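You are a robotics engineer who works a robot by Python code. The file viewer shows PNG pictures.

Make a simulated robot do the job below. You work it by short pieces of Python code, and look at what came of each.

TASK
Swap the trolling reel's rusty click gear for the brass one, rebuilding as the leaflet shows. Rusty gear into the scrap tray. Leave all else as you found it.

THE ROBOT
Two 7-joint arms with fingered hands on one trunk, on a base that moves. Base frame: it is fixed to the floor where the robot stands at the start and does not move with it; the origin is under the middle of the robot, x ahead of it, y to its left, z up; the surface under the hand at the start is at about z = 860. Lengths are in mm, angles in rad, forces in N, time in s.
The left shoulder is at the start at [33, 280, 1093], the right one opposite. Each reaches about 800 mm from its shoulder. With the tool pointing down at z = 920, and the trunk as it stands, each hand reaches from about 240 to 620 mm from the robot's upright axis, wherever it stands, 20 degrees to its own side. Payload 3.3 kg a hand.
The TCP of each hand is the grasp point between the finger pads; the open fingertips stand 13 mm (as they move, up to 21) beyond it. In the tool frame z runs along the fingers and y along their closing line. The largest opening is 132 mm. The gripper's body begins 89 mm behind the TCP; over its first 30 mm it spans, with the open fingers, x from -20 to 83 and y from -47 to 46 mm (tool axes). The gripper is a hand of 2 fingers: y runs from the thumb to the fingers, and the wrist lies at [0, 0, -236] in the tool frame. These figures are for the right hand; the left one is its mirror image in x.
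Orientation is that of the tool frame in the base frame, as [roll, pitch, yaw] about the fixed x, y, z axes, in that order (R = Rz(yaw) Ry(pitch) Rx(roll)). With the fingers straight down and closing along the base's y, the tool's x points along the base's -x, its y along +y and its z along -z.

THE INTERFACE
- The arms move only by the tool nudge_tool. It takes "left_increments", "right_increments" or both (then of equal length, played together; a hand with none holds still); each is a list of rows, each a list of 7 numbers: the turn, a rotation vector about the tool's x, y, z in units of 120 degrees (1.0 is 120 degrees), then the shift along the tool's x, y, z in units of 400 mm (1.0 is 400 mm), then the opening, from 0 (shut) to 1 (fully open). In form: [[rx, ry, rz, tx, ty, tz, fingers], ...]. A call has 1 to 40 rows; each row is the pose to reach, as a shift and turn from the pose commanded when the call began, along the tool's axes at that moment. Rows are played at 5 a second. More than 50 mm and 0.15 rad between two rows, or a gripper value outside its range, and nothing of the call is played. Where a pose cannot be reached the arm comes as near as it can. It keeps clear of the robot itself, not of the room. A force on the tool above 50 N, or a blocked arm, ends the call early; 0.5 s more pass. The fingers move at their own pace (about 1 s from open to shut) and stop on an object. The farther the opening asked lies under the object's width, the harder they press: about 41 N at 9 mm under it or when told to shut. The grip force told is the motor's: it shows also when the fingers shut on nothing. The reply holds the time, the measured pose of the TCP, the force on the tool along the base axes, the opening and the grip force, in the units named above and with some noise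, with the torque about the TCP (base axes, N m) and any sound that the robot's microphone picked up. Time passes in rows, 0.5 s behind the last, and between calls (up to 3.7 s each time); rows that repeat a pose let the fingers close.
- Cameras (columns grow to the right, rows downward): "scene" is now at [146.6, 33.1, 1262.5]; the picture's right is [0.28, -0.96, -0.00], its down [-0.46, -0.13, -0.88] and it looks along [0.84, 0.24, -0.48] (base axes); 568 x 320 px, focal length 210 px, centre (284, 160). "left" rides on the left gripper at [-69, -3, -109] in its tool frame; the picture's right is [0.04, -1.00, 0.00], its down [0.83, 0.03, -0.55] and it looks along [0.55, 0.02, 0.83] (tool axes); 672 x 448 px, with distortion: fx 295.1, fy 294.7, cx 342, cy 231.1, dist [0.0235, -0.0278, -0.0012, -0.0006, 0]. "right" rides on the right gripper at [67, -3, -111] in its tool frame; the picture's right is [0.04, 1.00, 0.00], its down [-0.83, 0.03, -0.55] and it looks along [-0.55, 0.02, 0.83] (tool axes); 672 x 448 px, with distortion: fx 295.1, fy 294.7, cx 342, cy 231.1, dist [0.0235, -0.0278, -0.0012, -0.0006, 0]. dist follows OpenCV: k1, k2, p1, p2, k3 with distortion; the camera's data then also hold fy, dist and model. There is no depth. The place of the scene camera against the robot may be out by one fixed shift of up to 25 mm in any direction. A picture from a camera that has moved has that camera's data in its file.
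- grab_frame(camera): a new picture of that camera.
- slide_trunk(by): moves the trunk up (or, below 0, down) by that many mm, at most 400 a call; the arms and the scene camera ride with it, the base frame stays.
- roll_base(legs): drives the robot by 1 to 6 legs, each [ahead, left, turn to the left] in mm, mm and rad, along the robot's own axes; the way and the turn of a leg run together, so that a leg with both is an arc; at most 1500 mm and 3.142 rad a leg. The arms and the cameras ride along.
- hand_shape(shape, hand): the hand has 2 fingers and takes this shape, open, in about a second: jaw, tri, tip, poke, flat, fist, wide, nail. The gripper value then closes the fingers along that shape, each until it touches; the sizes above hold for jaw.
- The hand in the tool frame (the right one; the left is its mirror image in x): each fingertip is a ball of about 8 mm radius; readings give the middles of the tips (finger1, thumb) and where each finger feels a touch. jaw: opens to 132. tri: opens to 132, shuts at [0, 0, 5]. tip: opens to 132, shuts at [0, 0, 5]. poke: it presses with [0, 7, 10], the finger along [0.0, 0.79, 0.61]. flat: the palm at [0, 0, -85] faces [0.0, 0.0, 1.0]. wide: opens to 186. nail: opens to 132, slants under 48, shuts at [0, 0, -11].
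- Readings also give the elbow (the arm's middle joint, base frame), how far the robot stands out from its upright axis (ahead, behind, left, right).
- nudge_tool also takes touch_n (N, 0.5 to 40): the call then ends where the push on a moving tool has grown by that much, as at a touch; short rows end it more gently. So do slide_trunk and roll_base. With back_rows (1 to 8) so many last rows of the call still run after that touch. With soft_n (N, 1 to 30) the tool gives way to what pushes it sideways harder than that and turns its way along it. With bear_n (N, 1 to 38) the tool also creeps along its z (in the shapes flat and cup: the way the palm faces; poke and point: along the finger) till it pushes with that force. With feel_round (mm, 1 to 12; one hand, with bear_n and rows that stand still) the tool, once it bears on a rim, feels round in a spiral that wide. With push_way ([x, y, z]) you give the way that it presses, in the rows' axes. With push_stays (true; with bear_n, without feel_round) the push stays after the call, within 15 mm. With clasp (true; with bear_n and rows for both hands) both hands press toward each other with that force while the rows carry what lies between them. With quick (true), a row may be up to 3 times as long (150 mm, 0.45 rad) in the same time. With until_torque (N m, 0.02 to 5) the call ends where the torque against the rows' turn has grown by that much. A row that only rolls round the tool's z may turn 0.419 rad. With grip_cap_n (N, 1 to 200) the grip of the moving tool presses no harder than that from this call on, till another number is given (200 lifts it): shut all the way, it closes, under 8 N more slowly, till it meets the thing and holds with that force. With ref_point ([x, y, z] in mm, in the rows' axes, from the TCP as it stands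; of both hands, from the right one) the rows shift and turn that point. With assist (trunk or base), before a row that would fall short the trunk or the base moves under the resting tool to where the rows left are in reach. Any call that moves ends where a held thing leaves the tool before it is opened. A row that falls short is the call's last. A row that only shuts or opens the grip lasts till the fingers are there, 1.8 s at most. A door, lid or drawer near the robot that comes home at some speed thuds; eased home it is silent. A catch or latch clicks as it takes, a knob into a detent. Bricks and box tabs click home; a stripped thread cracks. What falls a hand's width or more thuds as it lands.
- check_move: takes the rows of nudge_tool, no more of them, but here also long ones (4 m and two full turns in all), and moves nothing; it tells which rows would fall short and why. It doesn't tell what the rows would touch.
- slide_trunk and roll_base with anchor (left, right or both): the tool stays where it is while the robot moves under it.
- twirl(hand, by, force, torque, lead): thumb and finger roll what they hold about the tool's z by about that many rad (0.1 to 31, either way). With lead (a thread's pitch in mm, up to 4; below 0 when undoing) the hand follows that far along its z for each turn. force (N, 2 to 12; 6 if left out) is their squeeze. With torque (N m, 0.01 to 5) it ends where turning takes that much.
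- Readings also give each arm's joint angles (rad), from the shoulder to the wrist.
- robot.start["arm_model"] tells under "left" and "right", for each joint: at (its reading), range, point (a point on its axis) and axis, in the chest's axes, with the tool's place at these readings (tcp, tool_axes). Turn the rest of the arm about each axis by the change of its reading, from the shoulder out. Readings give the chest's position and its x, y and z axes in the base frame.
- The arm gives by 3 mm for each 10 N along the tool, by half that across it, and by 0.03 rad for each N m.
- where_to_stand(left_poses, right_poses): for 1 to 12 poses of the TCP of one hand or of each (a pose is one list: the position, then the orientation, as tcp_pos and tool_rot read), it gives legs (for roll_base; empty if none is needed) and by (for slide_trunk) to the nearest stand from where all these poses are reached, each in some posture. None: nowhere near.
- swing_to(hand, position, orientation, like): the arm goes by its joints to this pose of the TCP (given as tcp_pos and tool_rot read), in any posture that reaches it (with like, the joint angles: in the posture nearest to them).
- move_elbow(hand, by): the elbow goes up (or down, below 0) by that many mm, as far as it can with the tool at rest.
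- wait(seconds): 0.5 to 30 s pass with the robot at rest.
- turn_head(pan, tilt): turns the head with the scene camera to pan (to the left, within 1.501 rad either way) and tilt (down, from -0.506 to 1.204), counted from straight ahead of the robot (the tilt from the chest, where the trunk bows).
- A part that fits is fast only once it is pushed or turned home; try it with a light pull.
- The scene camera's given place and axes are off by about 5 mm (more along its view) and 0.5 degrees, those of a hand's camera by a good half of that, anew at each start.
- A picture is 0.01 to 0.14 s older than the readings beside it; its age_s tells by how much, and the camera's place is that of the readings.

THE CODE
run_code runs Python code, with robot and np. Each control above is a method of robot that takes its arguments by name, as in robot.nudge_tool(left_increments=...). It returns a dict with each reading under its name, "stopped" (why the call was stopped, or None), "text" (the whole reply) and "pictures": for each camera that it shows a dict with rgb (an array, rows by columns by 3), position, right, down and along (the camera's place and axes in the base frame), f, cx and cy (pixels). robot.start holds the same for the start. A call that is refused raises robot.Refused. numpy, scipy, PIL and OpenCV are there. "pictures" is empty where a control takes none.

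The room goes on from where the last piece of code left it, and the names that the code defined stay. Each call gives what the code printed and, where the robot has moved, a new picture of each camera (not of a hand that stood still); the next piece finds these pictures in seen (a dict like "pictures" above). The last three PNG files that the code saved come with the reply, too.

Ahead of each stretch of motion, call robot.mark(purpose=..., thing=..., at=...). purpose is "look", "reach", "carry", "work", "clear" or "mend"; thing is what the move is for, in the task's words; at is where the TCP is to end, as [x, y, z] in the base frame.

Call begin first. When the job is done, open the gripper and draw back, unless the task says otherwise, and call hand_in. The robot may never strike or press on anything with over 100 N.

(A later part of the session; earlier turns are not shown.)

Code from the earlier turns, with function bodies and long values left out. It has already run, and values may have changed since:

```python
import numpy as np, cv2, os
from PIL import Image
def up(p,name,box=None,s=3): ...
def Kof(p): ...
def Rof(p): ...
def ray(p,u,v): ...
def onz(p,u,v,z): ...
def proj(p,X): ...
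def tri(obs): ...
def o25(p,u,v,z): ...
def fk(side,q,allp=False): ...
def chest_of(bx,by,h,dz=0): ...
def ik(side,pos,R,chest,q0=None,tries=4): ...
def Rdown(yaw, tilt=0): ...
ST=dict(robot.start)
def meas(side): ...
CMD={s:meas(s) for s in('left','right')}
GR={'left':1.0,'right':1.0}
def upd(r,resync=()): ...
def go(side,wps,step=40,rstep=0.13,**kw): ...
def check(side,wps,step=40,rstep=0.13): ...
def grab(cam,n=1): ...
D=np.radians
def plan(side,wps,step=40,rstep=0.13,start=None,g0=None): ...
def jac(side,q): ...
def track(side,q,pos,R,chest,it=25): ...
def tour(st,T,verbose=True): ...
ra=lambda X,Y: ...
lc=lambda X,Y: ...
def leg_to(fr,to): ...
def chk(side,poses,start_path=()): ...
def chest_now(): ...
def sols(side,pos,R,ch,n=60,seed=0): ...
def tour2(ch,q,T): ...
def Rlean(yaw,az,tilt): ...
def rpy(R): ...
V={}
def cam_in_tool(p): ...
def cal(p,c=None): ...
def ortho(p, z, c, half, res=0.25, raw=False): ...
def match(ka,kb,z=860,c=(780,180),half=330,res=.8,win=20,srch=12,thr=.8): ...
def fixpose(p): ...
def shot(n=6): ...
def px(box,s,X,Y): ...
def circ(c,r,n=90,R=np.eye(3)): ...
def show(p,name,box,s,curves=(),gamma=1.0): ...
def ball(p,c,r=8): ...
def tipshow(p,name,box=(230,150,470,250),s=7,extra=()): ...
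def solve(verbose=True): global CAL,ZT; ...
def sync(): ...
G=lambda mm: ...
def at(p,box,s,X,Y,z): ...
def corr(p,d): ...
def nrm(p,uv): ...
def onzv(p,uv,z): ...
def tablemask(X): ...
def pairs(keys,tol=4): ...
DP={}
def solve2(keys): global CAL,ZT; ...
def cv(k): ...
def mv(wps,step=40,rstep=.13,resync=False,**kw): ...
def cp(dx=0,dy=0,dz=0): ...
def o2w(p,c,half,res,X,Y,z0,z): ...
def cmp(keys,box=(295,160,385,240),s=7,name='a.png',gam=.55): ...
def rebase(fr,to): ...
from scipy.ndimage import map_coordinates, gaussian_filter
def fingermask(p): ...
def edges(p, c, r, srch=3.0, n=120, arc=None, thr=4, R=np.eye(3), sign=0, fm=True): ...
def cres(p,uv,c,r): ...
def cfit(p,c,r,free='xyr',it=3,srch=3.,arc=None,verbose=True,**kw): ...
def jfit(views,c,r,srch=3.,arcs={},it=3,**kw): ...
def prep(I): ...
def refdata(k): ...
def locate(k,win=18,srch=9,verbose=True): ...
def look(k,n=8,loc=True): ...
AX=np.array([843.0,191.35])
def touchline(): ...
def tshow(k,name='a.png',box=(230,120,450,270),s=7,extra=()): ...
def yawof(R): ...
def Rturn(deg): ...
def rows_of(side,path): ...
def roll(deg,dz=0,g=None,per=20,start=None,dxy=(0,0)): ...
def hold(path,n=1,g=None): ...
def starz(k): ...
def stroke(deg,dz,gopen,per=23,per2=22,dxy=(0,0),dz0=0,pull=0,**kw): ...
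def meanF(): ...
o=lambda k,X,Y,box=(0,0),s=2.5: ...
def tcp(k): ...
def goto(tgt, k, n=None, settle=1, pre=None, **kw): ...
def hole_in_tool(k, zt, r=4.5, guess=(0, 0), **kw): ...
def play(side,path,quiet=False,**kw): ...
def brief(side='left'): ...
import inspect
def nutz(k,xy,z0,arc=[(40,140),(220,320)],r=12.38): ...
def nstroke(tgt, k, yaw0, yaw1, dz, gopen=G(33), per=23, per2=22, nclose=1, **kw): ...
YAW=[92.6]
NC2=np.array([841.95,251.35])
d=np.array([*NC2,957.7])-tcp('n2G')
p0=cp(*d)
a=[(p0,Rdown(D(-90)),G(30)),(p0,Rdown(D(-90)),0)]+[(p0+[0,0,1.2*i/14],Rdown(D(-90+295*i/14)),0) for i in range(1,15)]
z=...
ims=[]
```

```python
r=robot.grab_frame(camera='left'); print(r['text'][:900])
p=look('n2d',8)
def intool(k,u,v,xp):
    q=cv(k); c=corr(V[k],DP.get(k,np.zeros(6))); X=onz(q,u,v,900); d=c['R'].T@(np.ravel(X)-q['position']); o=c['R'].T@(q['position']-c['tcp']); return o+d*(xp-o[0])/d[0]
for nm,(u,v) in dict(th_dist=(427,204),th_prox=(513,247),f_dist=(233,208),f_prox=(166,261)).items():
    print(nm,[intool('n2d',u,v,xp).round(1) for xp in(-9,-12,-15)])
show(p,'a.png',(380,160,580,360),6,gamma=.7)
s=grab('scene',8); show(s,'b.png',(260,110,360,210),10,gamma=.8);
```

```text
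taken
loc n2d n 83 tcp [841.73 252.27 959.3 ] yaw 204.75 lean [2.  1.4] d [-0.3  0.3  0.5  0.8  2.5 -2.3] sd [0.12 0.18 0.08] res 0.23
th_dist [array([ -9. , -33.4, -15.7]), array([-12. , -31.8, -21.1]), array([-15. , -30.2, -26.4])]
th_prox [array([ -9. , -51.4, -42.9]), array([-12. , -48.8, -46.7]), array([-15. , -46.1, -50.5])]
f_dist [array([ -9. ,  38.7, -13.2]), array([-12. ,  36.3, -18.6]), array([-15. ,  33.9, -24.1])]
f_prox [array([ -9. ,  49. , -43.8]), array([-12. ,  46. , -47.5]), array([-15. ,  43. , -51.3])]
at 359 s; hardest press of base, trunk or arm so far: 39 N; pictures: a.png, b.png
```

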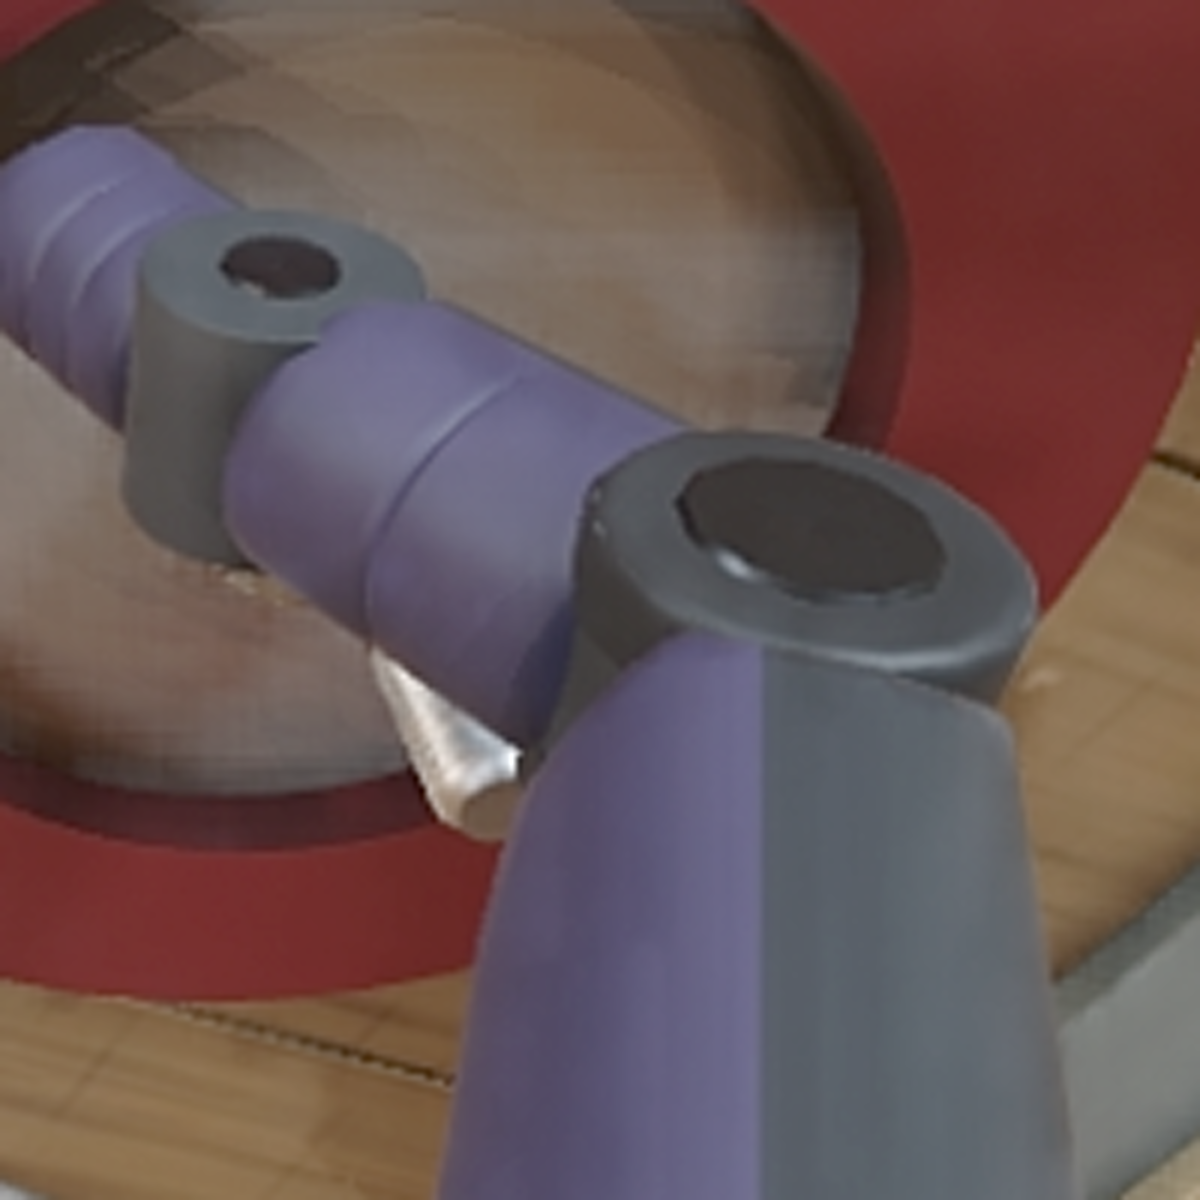

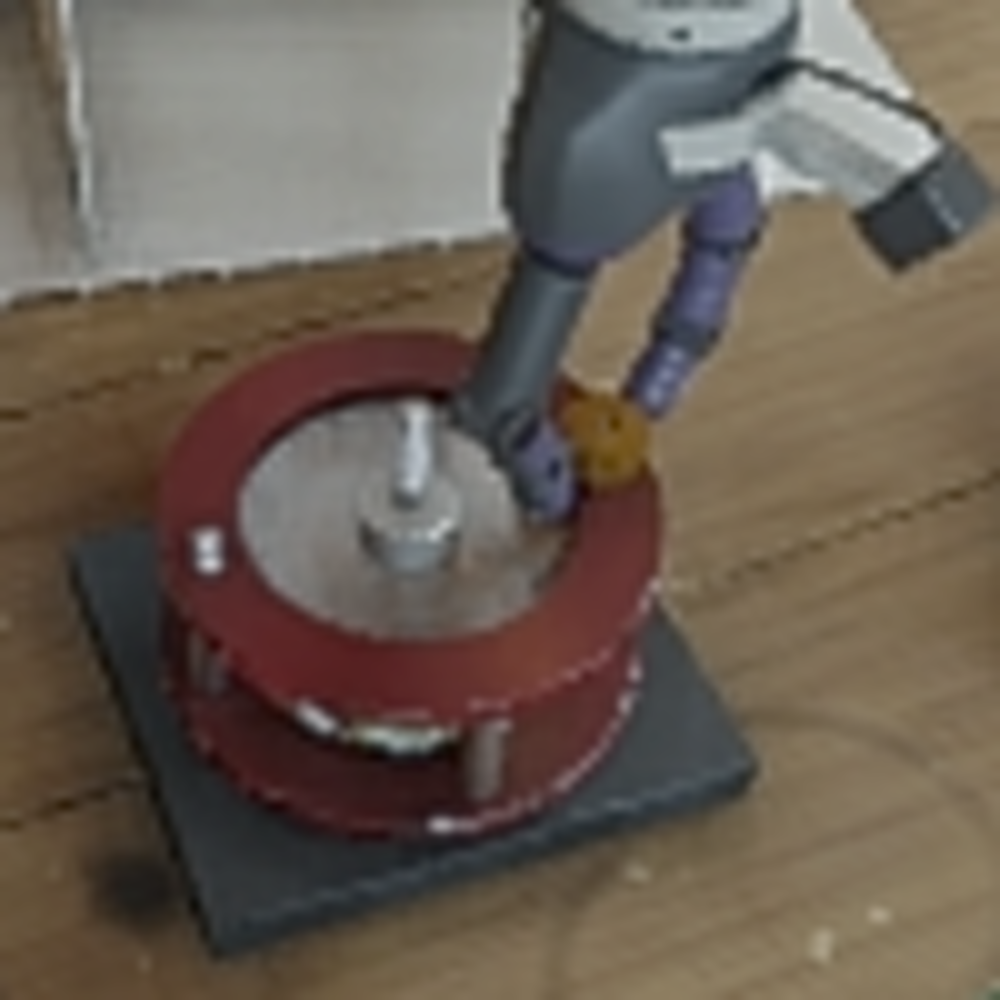

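```python
p=cv('n2d')
u0=np.ravel(onz(p,329.5,206,957.8)); print(u0)
c,_,uv=cfit(p,u0,12.38,'xyz'); c_,_,_=cfit(p,u0,12.38,'xy')
for k in('n2a','n2b','n2d'):
    q=cv(k); 
    g=dict(n2a=[843,191.3],n2b=[839,195],n2d=[837,196])[k]
    print(k); cfit(q,[*g,943.5],72,'xy',srch=8,it=4); cfit(q,[*g,943.5],48,'xy',srch=8,it=4)
fr=[robot.grab_frame(camera='left') for _ in range(4)]
print(fr[0].keys(), [f['pictures']['left'].get('age_s') for f in fr])
a=fr[0]['pictures']['left']['rgb'].astype(float); b=fr[-1]['pictures']['left']['rgb'].astype(float)
Image.fromarray(np.clip(gaussian_filter(np.abs(a-b).mean(2),1)*12,0,255).astype(np.uint8)).save('a.png')
ims=[show(V[k],None,bx,10,gamma=.6) for k,bx in(('n2G',(310,175,370,235)),('n2a',(310,175,370,235)),('n2b',(300,175,360,235)),('n2d',(300,175,360,235)))]
Image.fromarray(np.hstack(ims)).save('b.png')
```

```text
[840.516 255.43  957.8  ]
fit {'x': 840.61, 'y': 255.7, 'z': 958.22, 'r': 12.38} n 95 mad 0.12
fit {'x': 840.38, 'y': 255.61, 'z': 957.8, 'r': 12.38} n 95 mad 0.13
n2a
fit {'x': 842.36, 'y': 190.33, 'z': 943.5, 'r': 72.0} n 96 mad 0.21
fit {'x': 842.54, 'y': 190.63, 'z': 943.5, 'r': 48.0} n 85 mad 0.19
n2b
fit {'x': 837.46, 'y': 193.09, 'z': 943.5, 'r': 72.0} n 95 mad 0.19
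fit {'x': 837.65, 'y': 193.32, 'z': 943.5, 'r': 48.0} n 91 mad 0.19
n2d
fit {'x': 836.1, 'y': 196.05, 'z': 943.5, 'r': 72.0} n 98 mad 0.14
fit {'x': 836.23, 'y': 196.33, 'z': 943.5, 'r': 48.0} n 90 mad 0.20
dict_keys(['stopped', 'text', 'taken', 'pictures']) [0.052, 0.022, 0.027, 0.031]
at 363 s; hardest press of base, trunk or arm so far: 39 N; pictures: a.png
```

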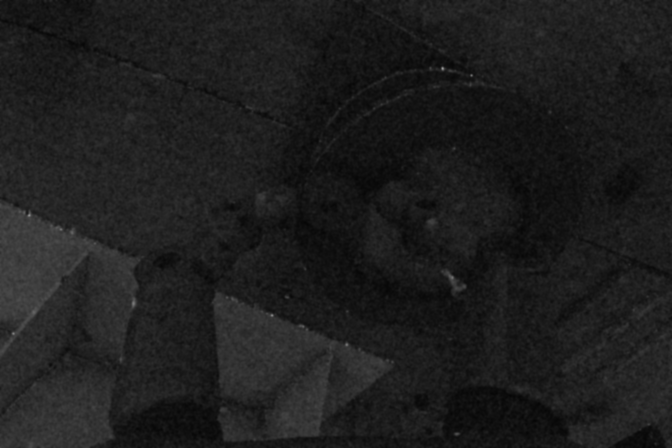

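```python
r=robot.wait(seconds=0.5); upd(r); print(r['text'])
ims=[show(V[k],None,bx,7,gamma=.6) for k,bx in(('n2G',(310,175,365,235)),('n2a',(312,175,367,235)),('n2b',(303,175,358,235)),('n2d',(302,175,357,235)))]
Image.fromarray(np.hstack(ims)).save('b.png')
Image.fromarray(np.vstack([np.hstack([V['n2G']['rgb'],V['n2a']['rgb']]),np.hstack([V['n2b']['rgb'],V['n2d']['rgb']])])).save('a.png')
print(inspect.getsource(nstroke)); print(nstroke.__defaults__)
```

```text
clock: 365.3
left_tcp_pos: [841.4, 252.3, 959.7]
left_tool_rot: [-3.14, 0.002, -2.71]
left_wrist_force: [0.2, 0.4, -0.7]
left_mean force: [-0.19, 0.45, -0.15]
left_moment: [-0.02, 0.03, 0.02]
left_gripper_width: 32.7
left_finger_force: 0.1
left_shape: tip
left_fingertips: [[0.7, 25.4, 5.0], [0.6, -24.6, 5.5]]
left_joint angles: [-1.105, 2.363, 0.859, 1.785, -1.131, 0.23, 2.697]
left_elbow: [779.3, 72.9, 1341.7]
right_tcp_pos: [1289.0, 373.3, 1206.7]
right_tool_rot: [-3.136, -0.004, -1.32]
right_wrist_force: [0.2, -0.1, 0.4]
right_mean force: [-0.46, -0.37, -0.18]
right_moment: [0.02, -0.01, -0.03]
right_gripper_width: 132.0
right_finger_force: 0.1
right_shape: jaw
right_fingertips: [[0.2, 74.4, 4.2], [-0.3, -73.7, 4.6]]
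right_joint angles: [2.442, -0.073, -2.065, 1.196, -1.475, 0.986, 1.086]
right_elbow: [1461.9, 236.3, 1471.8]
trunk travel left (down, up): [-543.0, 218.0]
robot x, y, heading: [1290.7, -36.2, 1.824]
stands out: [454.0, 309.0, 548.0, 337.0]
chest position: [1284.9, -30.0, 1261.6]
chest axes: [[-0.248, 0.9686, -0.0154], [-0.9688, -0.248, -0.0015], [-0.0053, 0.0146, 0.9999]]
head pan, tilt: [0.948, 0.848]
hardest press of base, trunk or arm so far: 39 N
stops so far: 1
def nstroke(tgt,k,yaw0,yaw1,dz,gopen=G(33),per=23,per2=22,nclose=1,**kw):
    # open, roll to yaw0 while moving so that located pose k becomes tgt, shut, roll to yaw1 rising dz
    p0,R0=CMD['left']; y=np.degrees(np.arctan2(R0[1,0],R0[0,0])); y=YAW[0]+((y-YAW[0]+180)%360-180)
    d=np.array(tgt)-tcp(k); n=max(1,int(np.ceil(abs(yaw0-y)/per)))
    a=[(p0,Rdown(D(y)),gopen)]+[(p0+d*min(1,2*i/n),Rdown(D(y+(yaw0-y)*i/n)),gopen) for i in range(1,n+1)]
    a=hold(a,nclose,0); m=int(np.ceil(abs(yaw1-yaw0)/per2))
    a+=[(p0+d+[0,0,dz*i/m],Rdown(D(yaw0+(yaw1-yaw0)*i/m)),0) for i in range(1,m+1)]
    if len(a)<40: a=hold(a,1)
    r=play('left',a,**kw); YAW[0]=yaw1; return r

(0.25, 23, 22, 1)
at 366 s; hardest press of base, trunk or arm so far: 39 N; pictures: scene, b.png, a.png
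```

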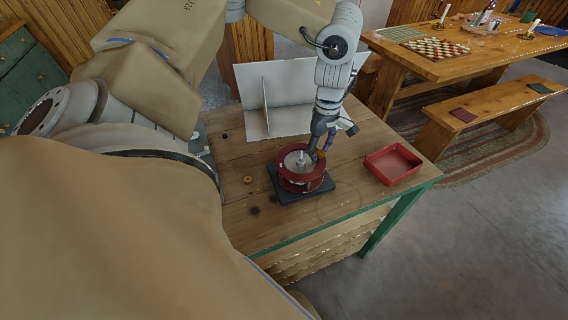

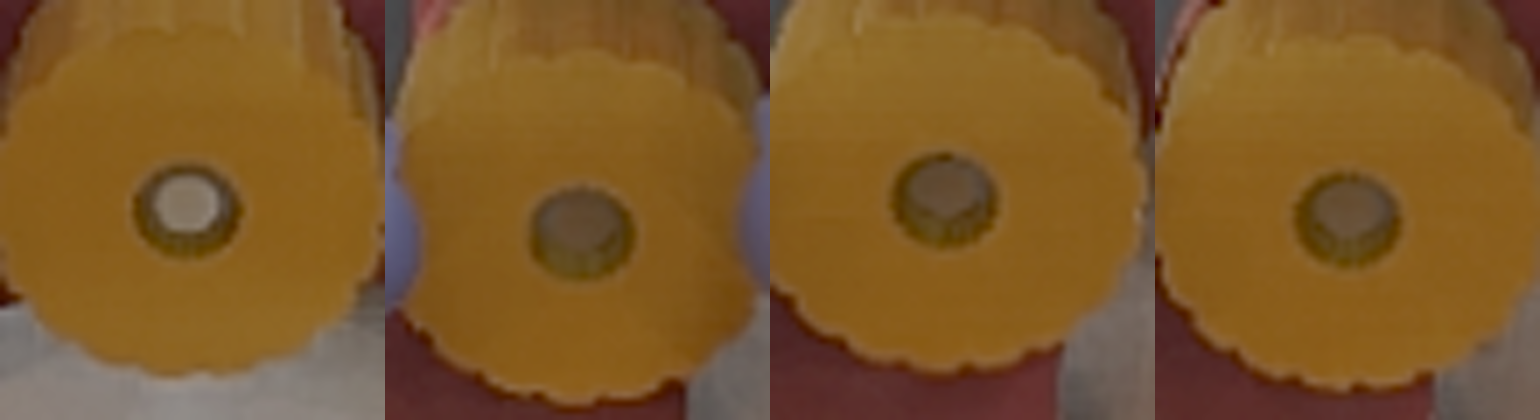

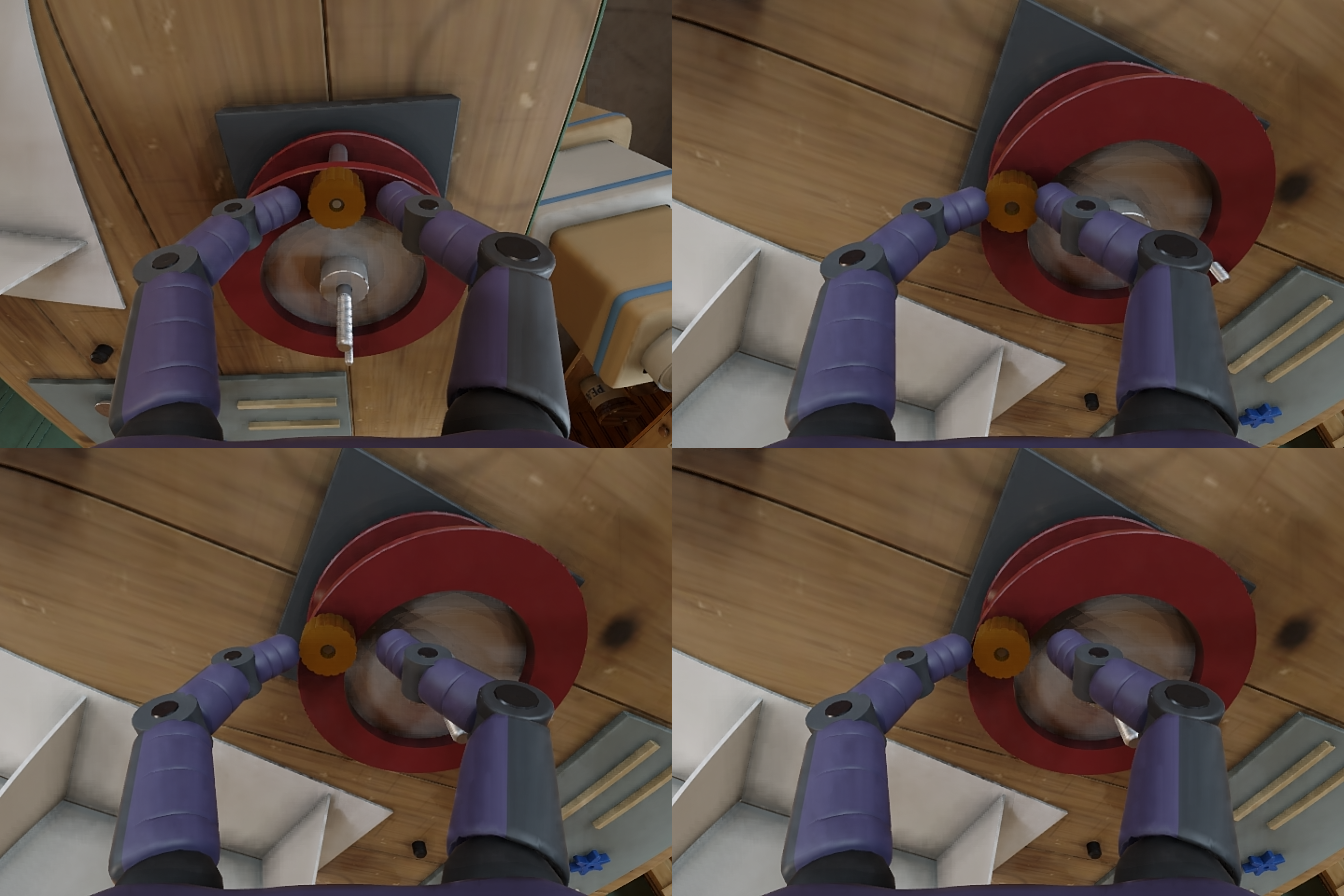

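```python
def npath(tgt,k,yaw0,yaw1,dz,gopen=G(33),per=23,per2=22,nclose=1):
    p0,R0=CMD['left']; y=np.degrees(np.arctan2(R0[1,0],R0[0,0])); y=YAW[0]+((y-YAW[0]+180)%360-180)
    d=np.array(tgt)-tcp(k); n=max(1,int(np.ceil(abs(yaw0-y)/per)))
    a=[(p0,Rdown(D(y)),gopen)]+[(p0+d*min(1,2*i/n),Rdown(D(y+(yaw0-y)*i/n)),gopen) for i in range(1,n+1)]
    a=hold(a,nclose,0); m=int(np.ceil(abs(yaw1-yaw0)/per2))
    a+=[(p0+d+[0,0,dz*i/m],Rdown(D(yaw0+(yaw1-yaw0)*i/m)),0) for i in range(1,m+1)]
    return hold(a,1)
rw=rows_of('left',npath([840.5,255.6,958.5],'n2d',-110,205,1.8,per2=22.6)); print(np.round(rw,3))
print(robot.check_move(left_increments=rw)['text'])
rw=rows_of('left',npath([840.5,255.6,958.5],'n2d',-90,200,1.8)); print(robot.check_move(left_increments=rw)['text'])
print([j['range'] for j in robot.start['arm_model']['left']['joints']] if 'joints' in robot.start['arm_model']['left'] else robot.start['arm_model']['left'])
```

```text
[[ 0.     0.     0.     0.     0.     0.     0.25 ]
 [ 0.     0.     0.188 -0.     0.001  0.     0.25 ]
 [ 0.     0.     0.375 -0.     0.003  0.001  0.25 ]
 [ 0.     0.     0.562 -0.     0.004  0.001  0.25 ]
 [ 0.     0.     0.75  -0.     0.005  0.001  0.25 ]
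 [ 0.     0.     0.938 -0.001  0.006  0.001  0.25 ]
 [ 0.     0.     1.125 -0.001  0.008  0.002  0.25 ]
 [ 0.     0.     1.312 -0.001  0.009  0.002  0.25 ]
 [ 0.     0.     1.5   -0.001  0.009  0.002  0.25 ]
 [ 0.     0.     1.688 -0.001  0.009  0.002  0.25 ]
 [ 0.     0.     1.875 -0.001  0.009  0.002  0.25 ]
 [ 0.     0.     2.062 -0.001  0.009  0.002  0.25 ]
 [ 0.     0.     2.25  -0.001  0.009  0.002  0.25 ]
 [-0.    -0.     2.438 -0.001  0.009  0.002  0.25 ]
 [-0.    -0.     2.625 -0.001  0.009  0.002  0.25 ]
 [-0.    -0.     2.625 -0.001  0.009  0.002  0.   ]
 [-0.    -0.     2.438 -0.001  0.009  0.002  0.   ]
 [ 0.     0.     2.25  -0.001  0.009  0.001  0.   ]
 [ 0.     0.     2.062 -0.001  0.009  0.001  0.   ]
 [ 0.     0.     1.875 -0.001  0.009  0.001  0.   ]
 [ 0.     0.     1.688 -0.001  0.009  0.     0.   ]
 [ 0.     0.     1.5   -0.001  0.009  0.     0.   ]
 [ 0.     0.     1.312 -0.001  0.009 -0.     0.   ]
 [ 0.     0.     1.125 -0.001  0.009 -0.001  0.   ]
 [ 0.     0.     0.938 -0.001  0.009 -0.001  0.   ]
 [ 0.     0.     0.75  -0.001  0.009 -0.001  0.   ]
 [ 0.     0.     0.562 -0.001  0.009 -0.002  0.   ]
 [ 0.     0.     0.375 -0.001  0.009 -0.002  0.   ]
 [ 0.     0.     0.188 -0.001  0.009 -0.002  0.   ]
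 [ 0.     0.     0.    -0.001  0.009 -0.002  0.   ]
 [ 0.     0.     0.    -0.001  0.009 -0.002  0.   ]]
every row is in reach
left fingertips at the last pose, as now bent (base frame): [[830.0, 278.0, 956.0], [851.0, 232.0, 956.0]]
every row is in reach
left fingertips at the last pose, as now bent (base frame): [[832.0, 278.0, 956.0], [849.0, 231.0, 956.0]]
{'at': [2.66896, 0.21956, -2.49547, 1.28788, -1.45875, 1.09101, -2.5138], 'range': [[-1.15192, 2.96706], [-0.40143, 2.56563], [-2.56563, 2.56563], [0.03491, 2.51327], [-1.46608, 1.46608], [-2.00713, 2.00713], [-3.00197, 3.00197]], 'point': [[15.7, 213.3, 0.9], [15.6, 279.4, 1.0], [54.2, 298.4, 77.0], [165.9, 326.0, 247.6], [342.9, 236.9, 275.0], [382.0, 287.7, 245.0], [385.8, 287.8, 190.2]], 'axis': [[0.0001, -1.0, -0.0008], [-0.8921, -0.0004, 0.4518], [-0.4409, -0.2172, -0.8709], [0.4586, 0.7796, -0.4266], [-0.2079, -0.3726, -0.9044], [-0.8073, 0.5874, -0.0564], [-0.0705, -0.0011, 0.9975]], 'slides': [False, False, False, False, False, False, False], 'tcp': [398.6, 288.0, 9.3], 'tool_axes': [[-0.9975, 0.0001, -0.0705], [0.0001, 1.0, 0.0011], [0.0705, 0.0011, -0.9975]]}
at 368 s; hardest press of base, trunk or arm so far: 39 N; pictures: scene
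```

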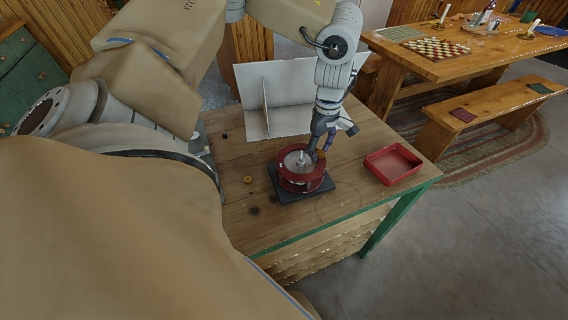

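```python
NC2=np.array([840.5,255.65])
robot.mark(purpose='mend',thing='knurled nut (far)',at=[*NC2,959])
d=np.array([*NC2,959.3])-tcp('n2d')
mv([dict(p=cp(*d),g=G(37),n=2)])
look('n2e',3); cfit(cv('n2e'),[*NC2,958],12.38,'xyz'); tshow('n2e','a.png')
```

```text
t 369.8 pos [839.6 254.7 960.6] yaw -155.3 F [-0.1, 0.0, -0.1] M [0.0, 0.02, 0.04] w 36.3 gf 0.0 q [-1.11  2.37  0.86  1.77 -1.13  0.24  2.69] 
   cam-tcp [839.41 254.83 959.92] yaw -155.15 lean [ 5.  -0.2] cmd [841.46 256.48 959.18] tips [[0.6, 25.6, 5.2], [-0.5, -27.4, 5.2]]
loc n2e n 83 tcp [840.26 255.44 960.03] yaw 204.80 lean [2.3 1.4] d [ 0.9  0.6  0.1  1.6  2.8 -0.7] sd [0.12 0.18 0.08] res 0.21
fit {'x': 840.66, 'y': 255.76, 'z': 958.31, 'r': 12.38} n 110 mad 0.10
at 370 s; hardest press of base, trunk or arm so far: 39 N; pictures: scene, left, a.png
```

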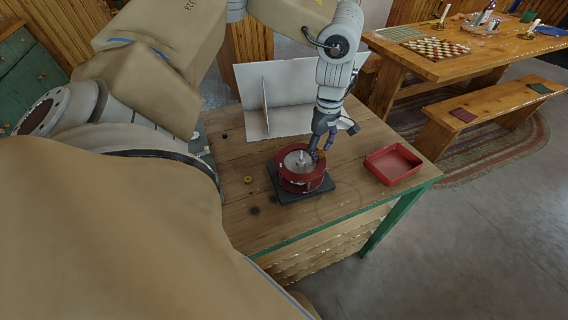

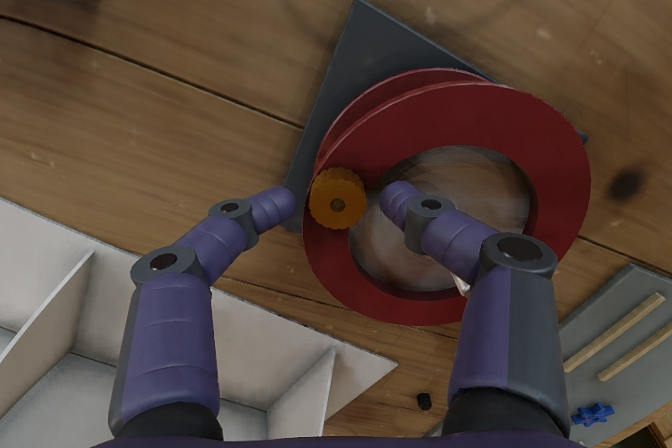

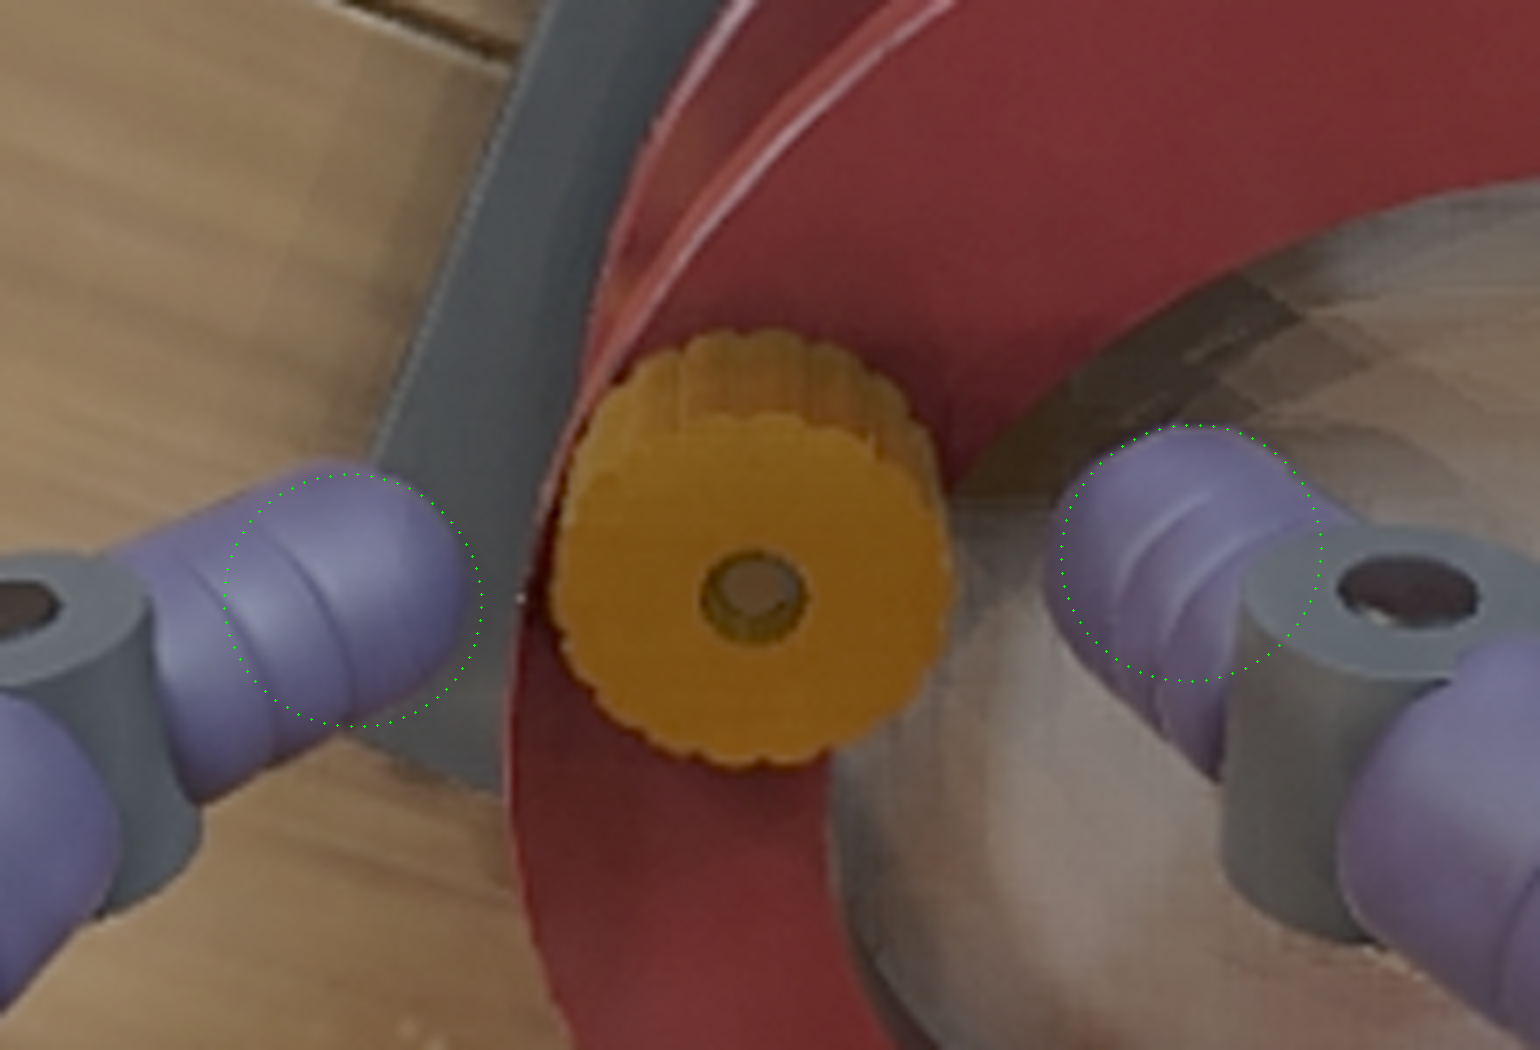

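```python
NC2=np.array([840.6,255.7])
d=np.array([*NC2,959.2])-tcp('n2e'); p0=cp(*d)
a=[(p0,Rdown(D(205-275*i/13)),G(33)) for i in range(1,14)]
t0=ST['clock']; play('left',hold(a,1),until_torque=.15); YAW[0]=-70; print(ST['clock']-t0)
look('n2f',4); cfit(cv('n2f'),[*NC2,958],12.38,'xyz'); cfit(cv('n2f'),[836.2,196.2,943.5],72,'xy'); tshow('n2f','a.png')
```

```text
t 373.2 pos [841.4 255.9 960.4] yaw -70.0 F [0.0, 0.2, 0.0] M [0.02, 0.04, -0.01] w 34.0 gf 0.1 q [-0.94  2.51  0.52  1.81 -0.83  0.33 -2.  ] 
3.3999999999999773
loc n2f n 65 tcp [840.86 255.79 959.21] yaw 290.06 lean [-2.9  0.1] d [-0.2  0.7 -0.8  0.3  0.7  0.9] sd [0.18 0.11 0.16] res 0.25
fit {'x': 840.61, 'y': 256.13, 'z': 958.14, 'r': 12.38} n 104 mad 0.11
fit {'x': 836.64, 'y': 196.38, 'z': 943.5, 'r': 72.0} n 83 mad 0.18
at 373 s; hardest press of base, trunk or arm so far: 39 N; pictures: scene, left, a.png
```

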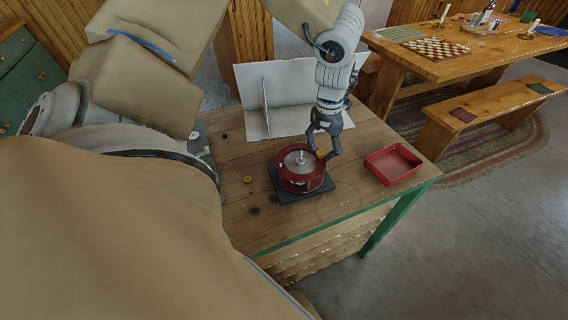

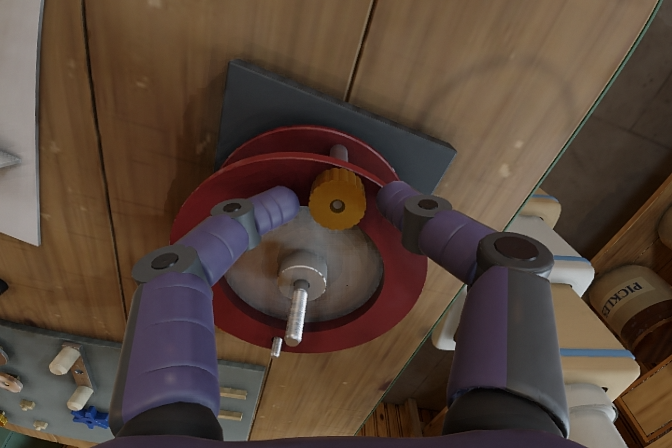

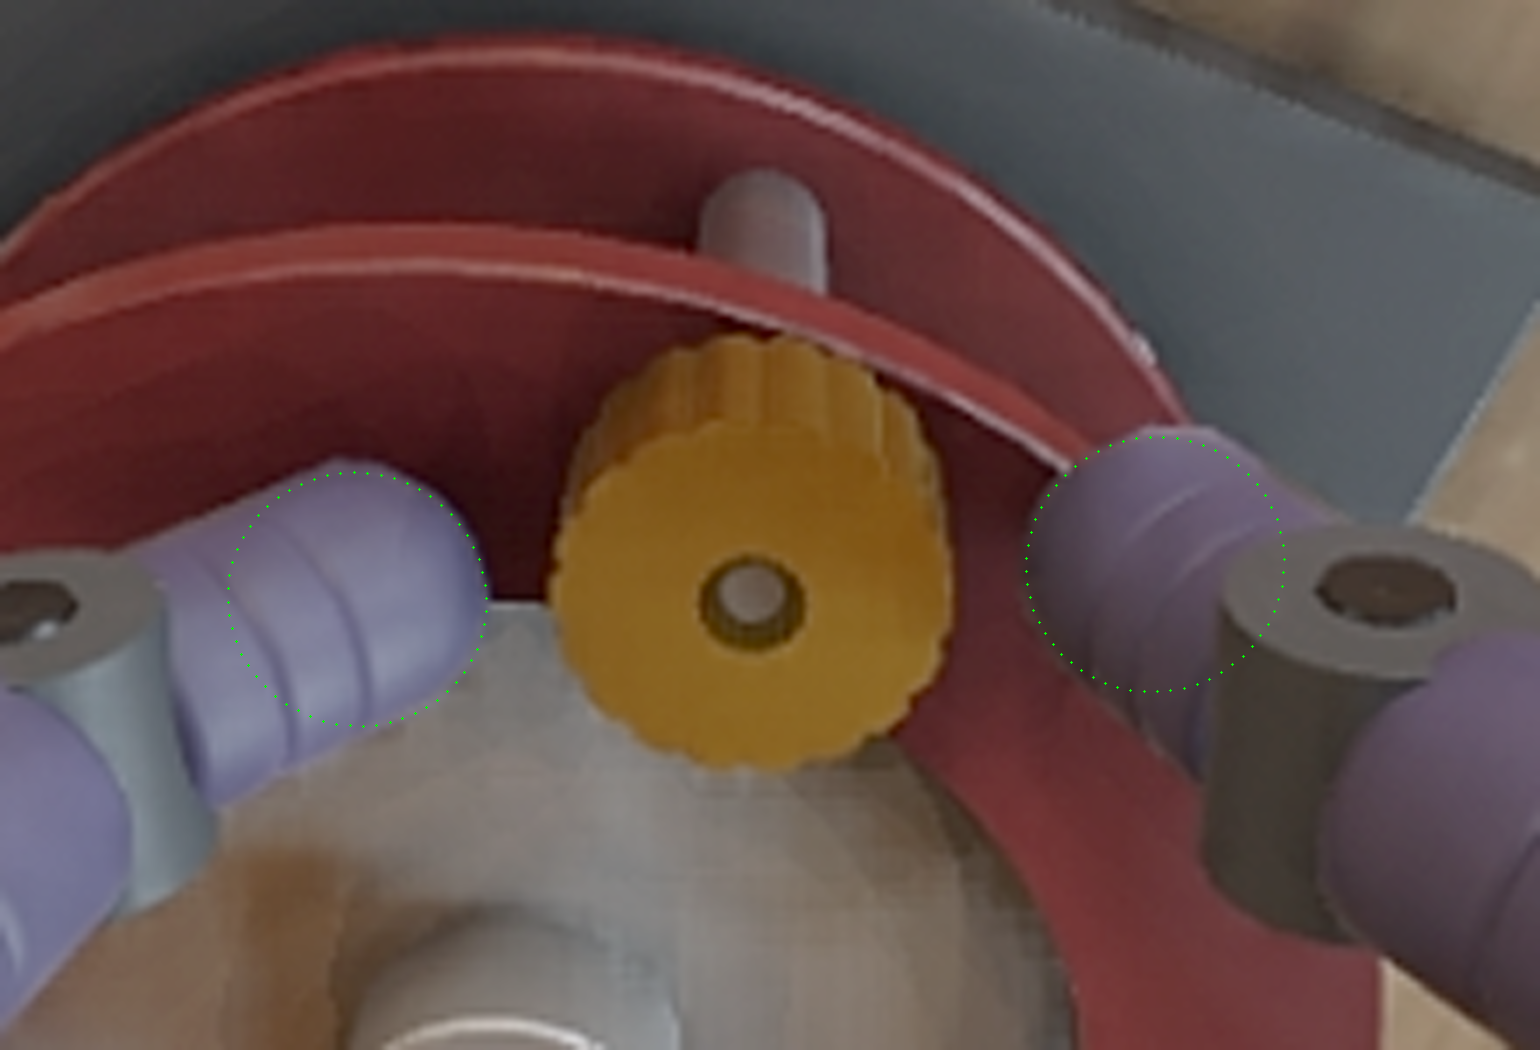

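```python
NC2=np.array([840.6,255.9])
robot.mark(purpose='work',thing='knurled nut (far)',at=[*NC2,962])
def turn_stroke(p0,y0,y1,dz,per=20.5,first=1):
    m=int(np.ceil(abs(y1-y0)/per)); return [(p0,Rdown(D(y0)),0)]*first+[(p0+[0,0,dz*i/m],Rdown(D(y0+(y1-y0)*i/m)),0) for i in range(1,m+1)]
p0=cp(); t0=ST['clock']
play('left',hold(turn_stroke(p0,-70,190,.8),1),grip_cap_n=9); YAW[0]=190; touchline(); print(ST['clock']-t0)
look('n2g',4); cfit(cv('n2g'),[*NC2,958.8],12.38,'xyz'); cfit(cv('n2g'),[836.2,196.2,943.5],72,'xy'); tshow('n2g','a.png')
```

```text
t 377.3 pos [841.2 256.  960.7] yaw -169.9 F [-1.5, 0.3, 0.3] M [0.01, 0.0, -0.04] w 20.0 gf 9.4 q [-1.11  2.38  0.86  1.77 -1.13  0.23  2.44] 
['left_touch: [[1.0, 12.1, 4.9], [-1.1, -12.0, 3.4]]']
4.100000000000023
loc n2g n 62 tcp [840.57 255.5  959.65] yaw 190.06 lean [-2.8 -1.6] d [ 0.9 -0.2 -0.4  1.1 -0.6 -1.1] sd [0.16 0.3  0.16] res 0.14
fit {'x': 840.29, 'y': 255.77, 'z': 958.55, 'r': 12.38} n 73 mad 0.15
fit {'x': 836.02, 'y': 196.31, 'z': 943.5, 'r': 72.0} n 97 mad 0.16
at 377 s; hardest press of base, trunk or arm so far: 39 N; pictures: scene, left, a.png
```

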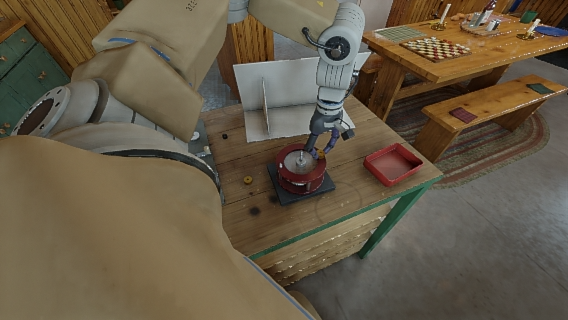

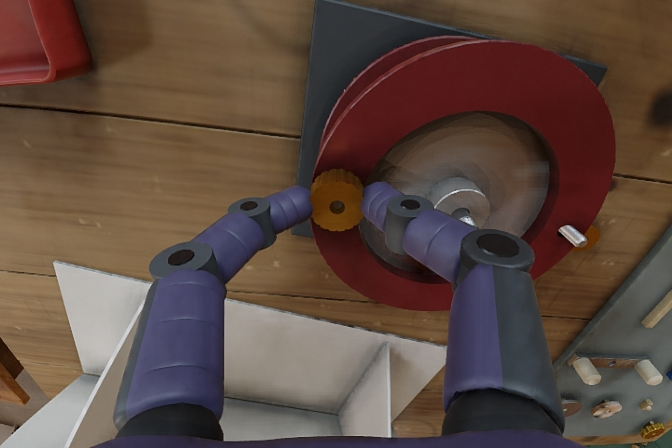

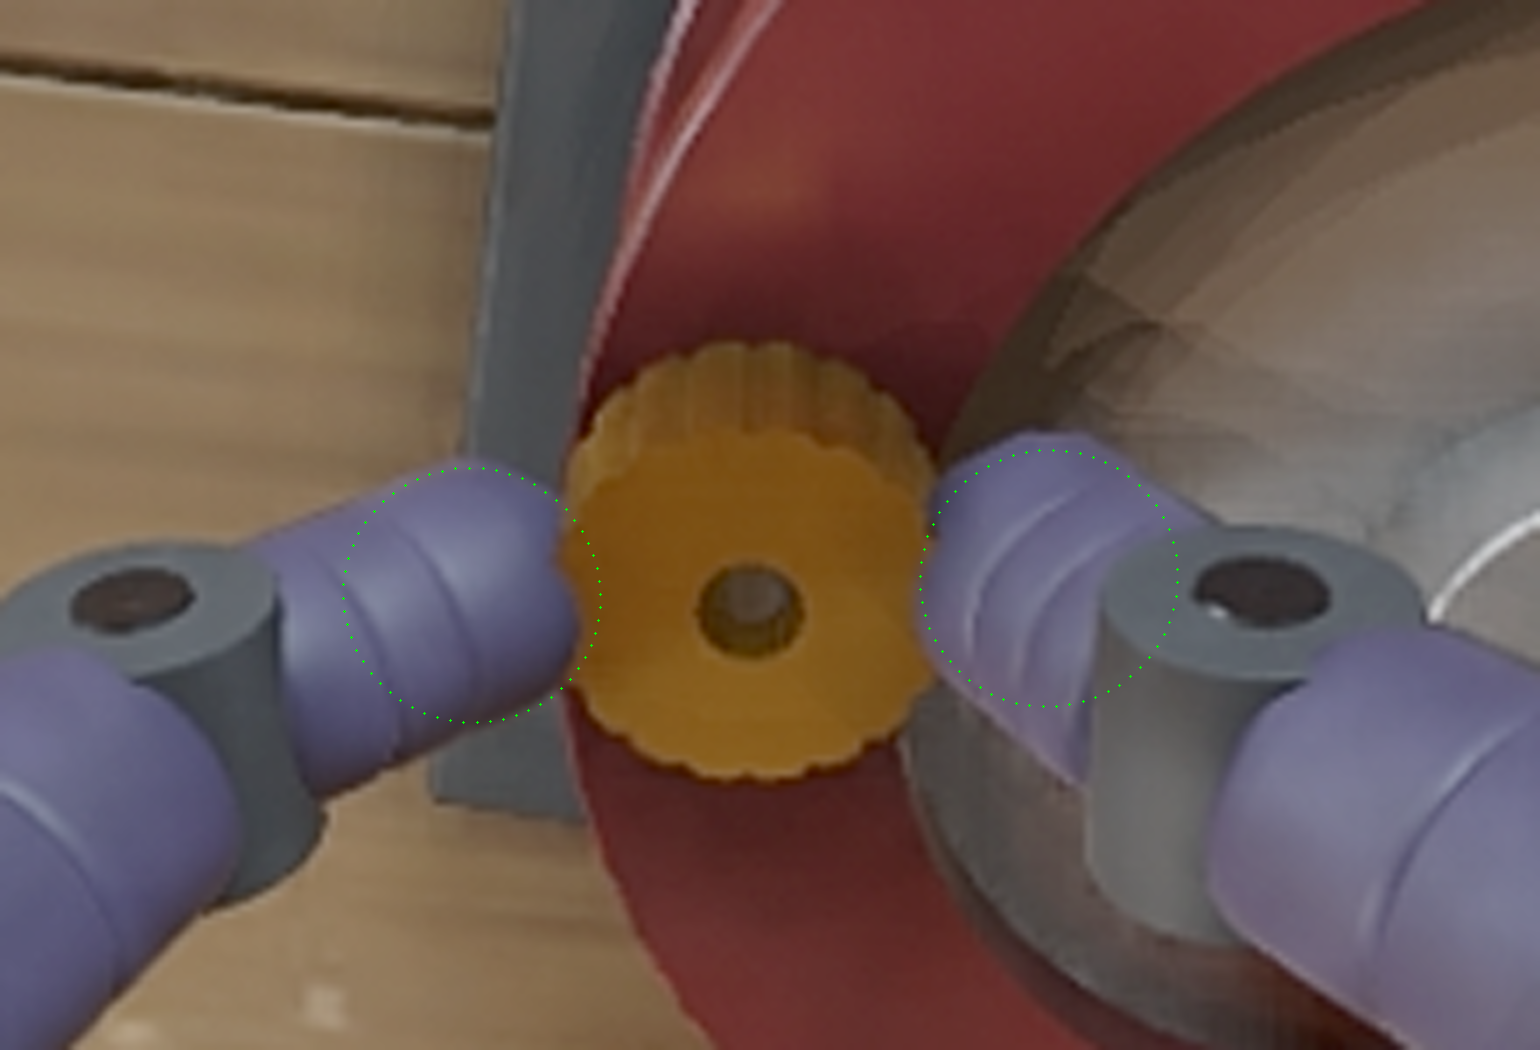

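```python
def back(p0,y0,y1,g=G(33),per=21.5):
    n=int(np.ceil(abs(y1-y0)/per)); pc=cp()
    return [(pc,Rdown(D(y0)),g)]+[(pc+(p0-pc)*min(1,2*i/n),Rdown(D(y0+(y1-y0)*i/n)),g) for i in range(1,n+1)]
def cycle(k,tgt,y0,y1,dz,kn,**kw):
    p0=cp(*(np.array(tgt)-tcp(k))); t0=ST['clock']
    play('left',back(p0,YAW[0],y0),quiet=True); YAW[0]=y0
    print('back: dt %.1f'%(ST['clock']-t0),'w',ST['left_gripper_width'],'F',ST['left_wrist_force'],ST['stopped'])
    if ST['stopped'] or ST['left_gripper_width']<29: return False
    play('left',hold(turn_stroke(p0,y0,y1,dz),1),**kw); YAW[0]=y1; touchline()
    look(kn,4); return not ST['stopped'] and ST['left_finger_force']>4
ok=cycle('n2g',[*NC2,958.7],-70,190,1.8,'n2h'); print(ok)
cfit(cv('n2h'),[*NC2,959.4],12.38,'xyz'); cfit(cv('n2h'),[836.2,196.2,943.5],72,'xy'); tshow('n2h','a.png')
```

```text
back: dt 3.9 w 33.6 F [-0.4, 0.1, -0.5] None
t 385.3 pos [841.2 255.4 960.8] yaw -169.8 F [-1.6, -1.7, -1.1] M [-0.03, -0.01, 0.0] w 19.7 gf 9.3 q [-1.12  2.37  0.88  1.78 -1.14  0.22  2.44] 
['left_touch: [[-0.4, 13.1, 4.3], [0.6, -11.5, 5.1]]']
loc n2h n 59 tcp [840.92 255.69 960.05] yaw 190.30 lean [-2.8  6.6] d [ 0.5  0.6 -0.1  0.8  0.1 -0.7] sd [0.16 0.3  0.16] res 0.15
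True
fit {'x': 840.35, 'y': 255.72, 'z': 959.46, 'r': 12.38} n 78 mad 0.13
fit {'x': 835.95, 'y': 196.25, 'z': 943.5, 'r': 72.0} n 96 mad 0.15
at 385 s; hardest press of base, trunk or arm so far: 39 N; pictures: scene, a.png
```

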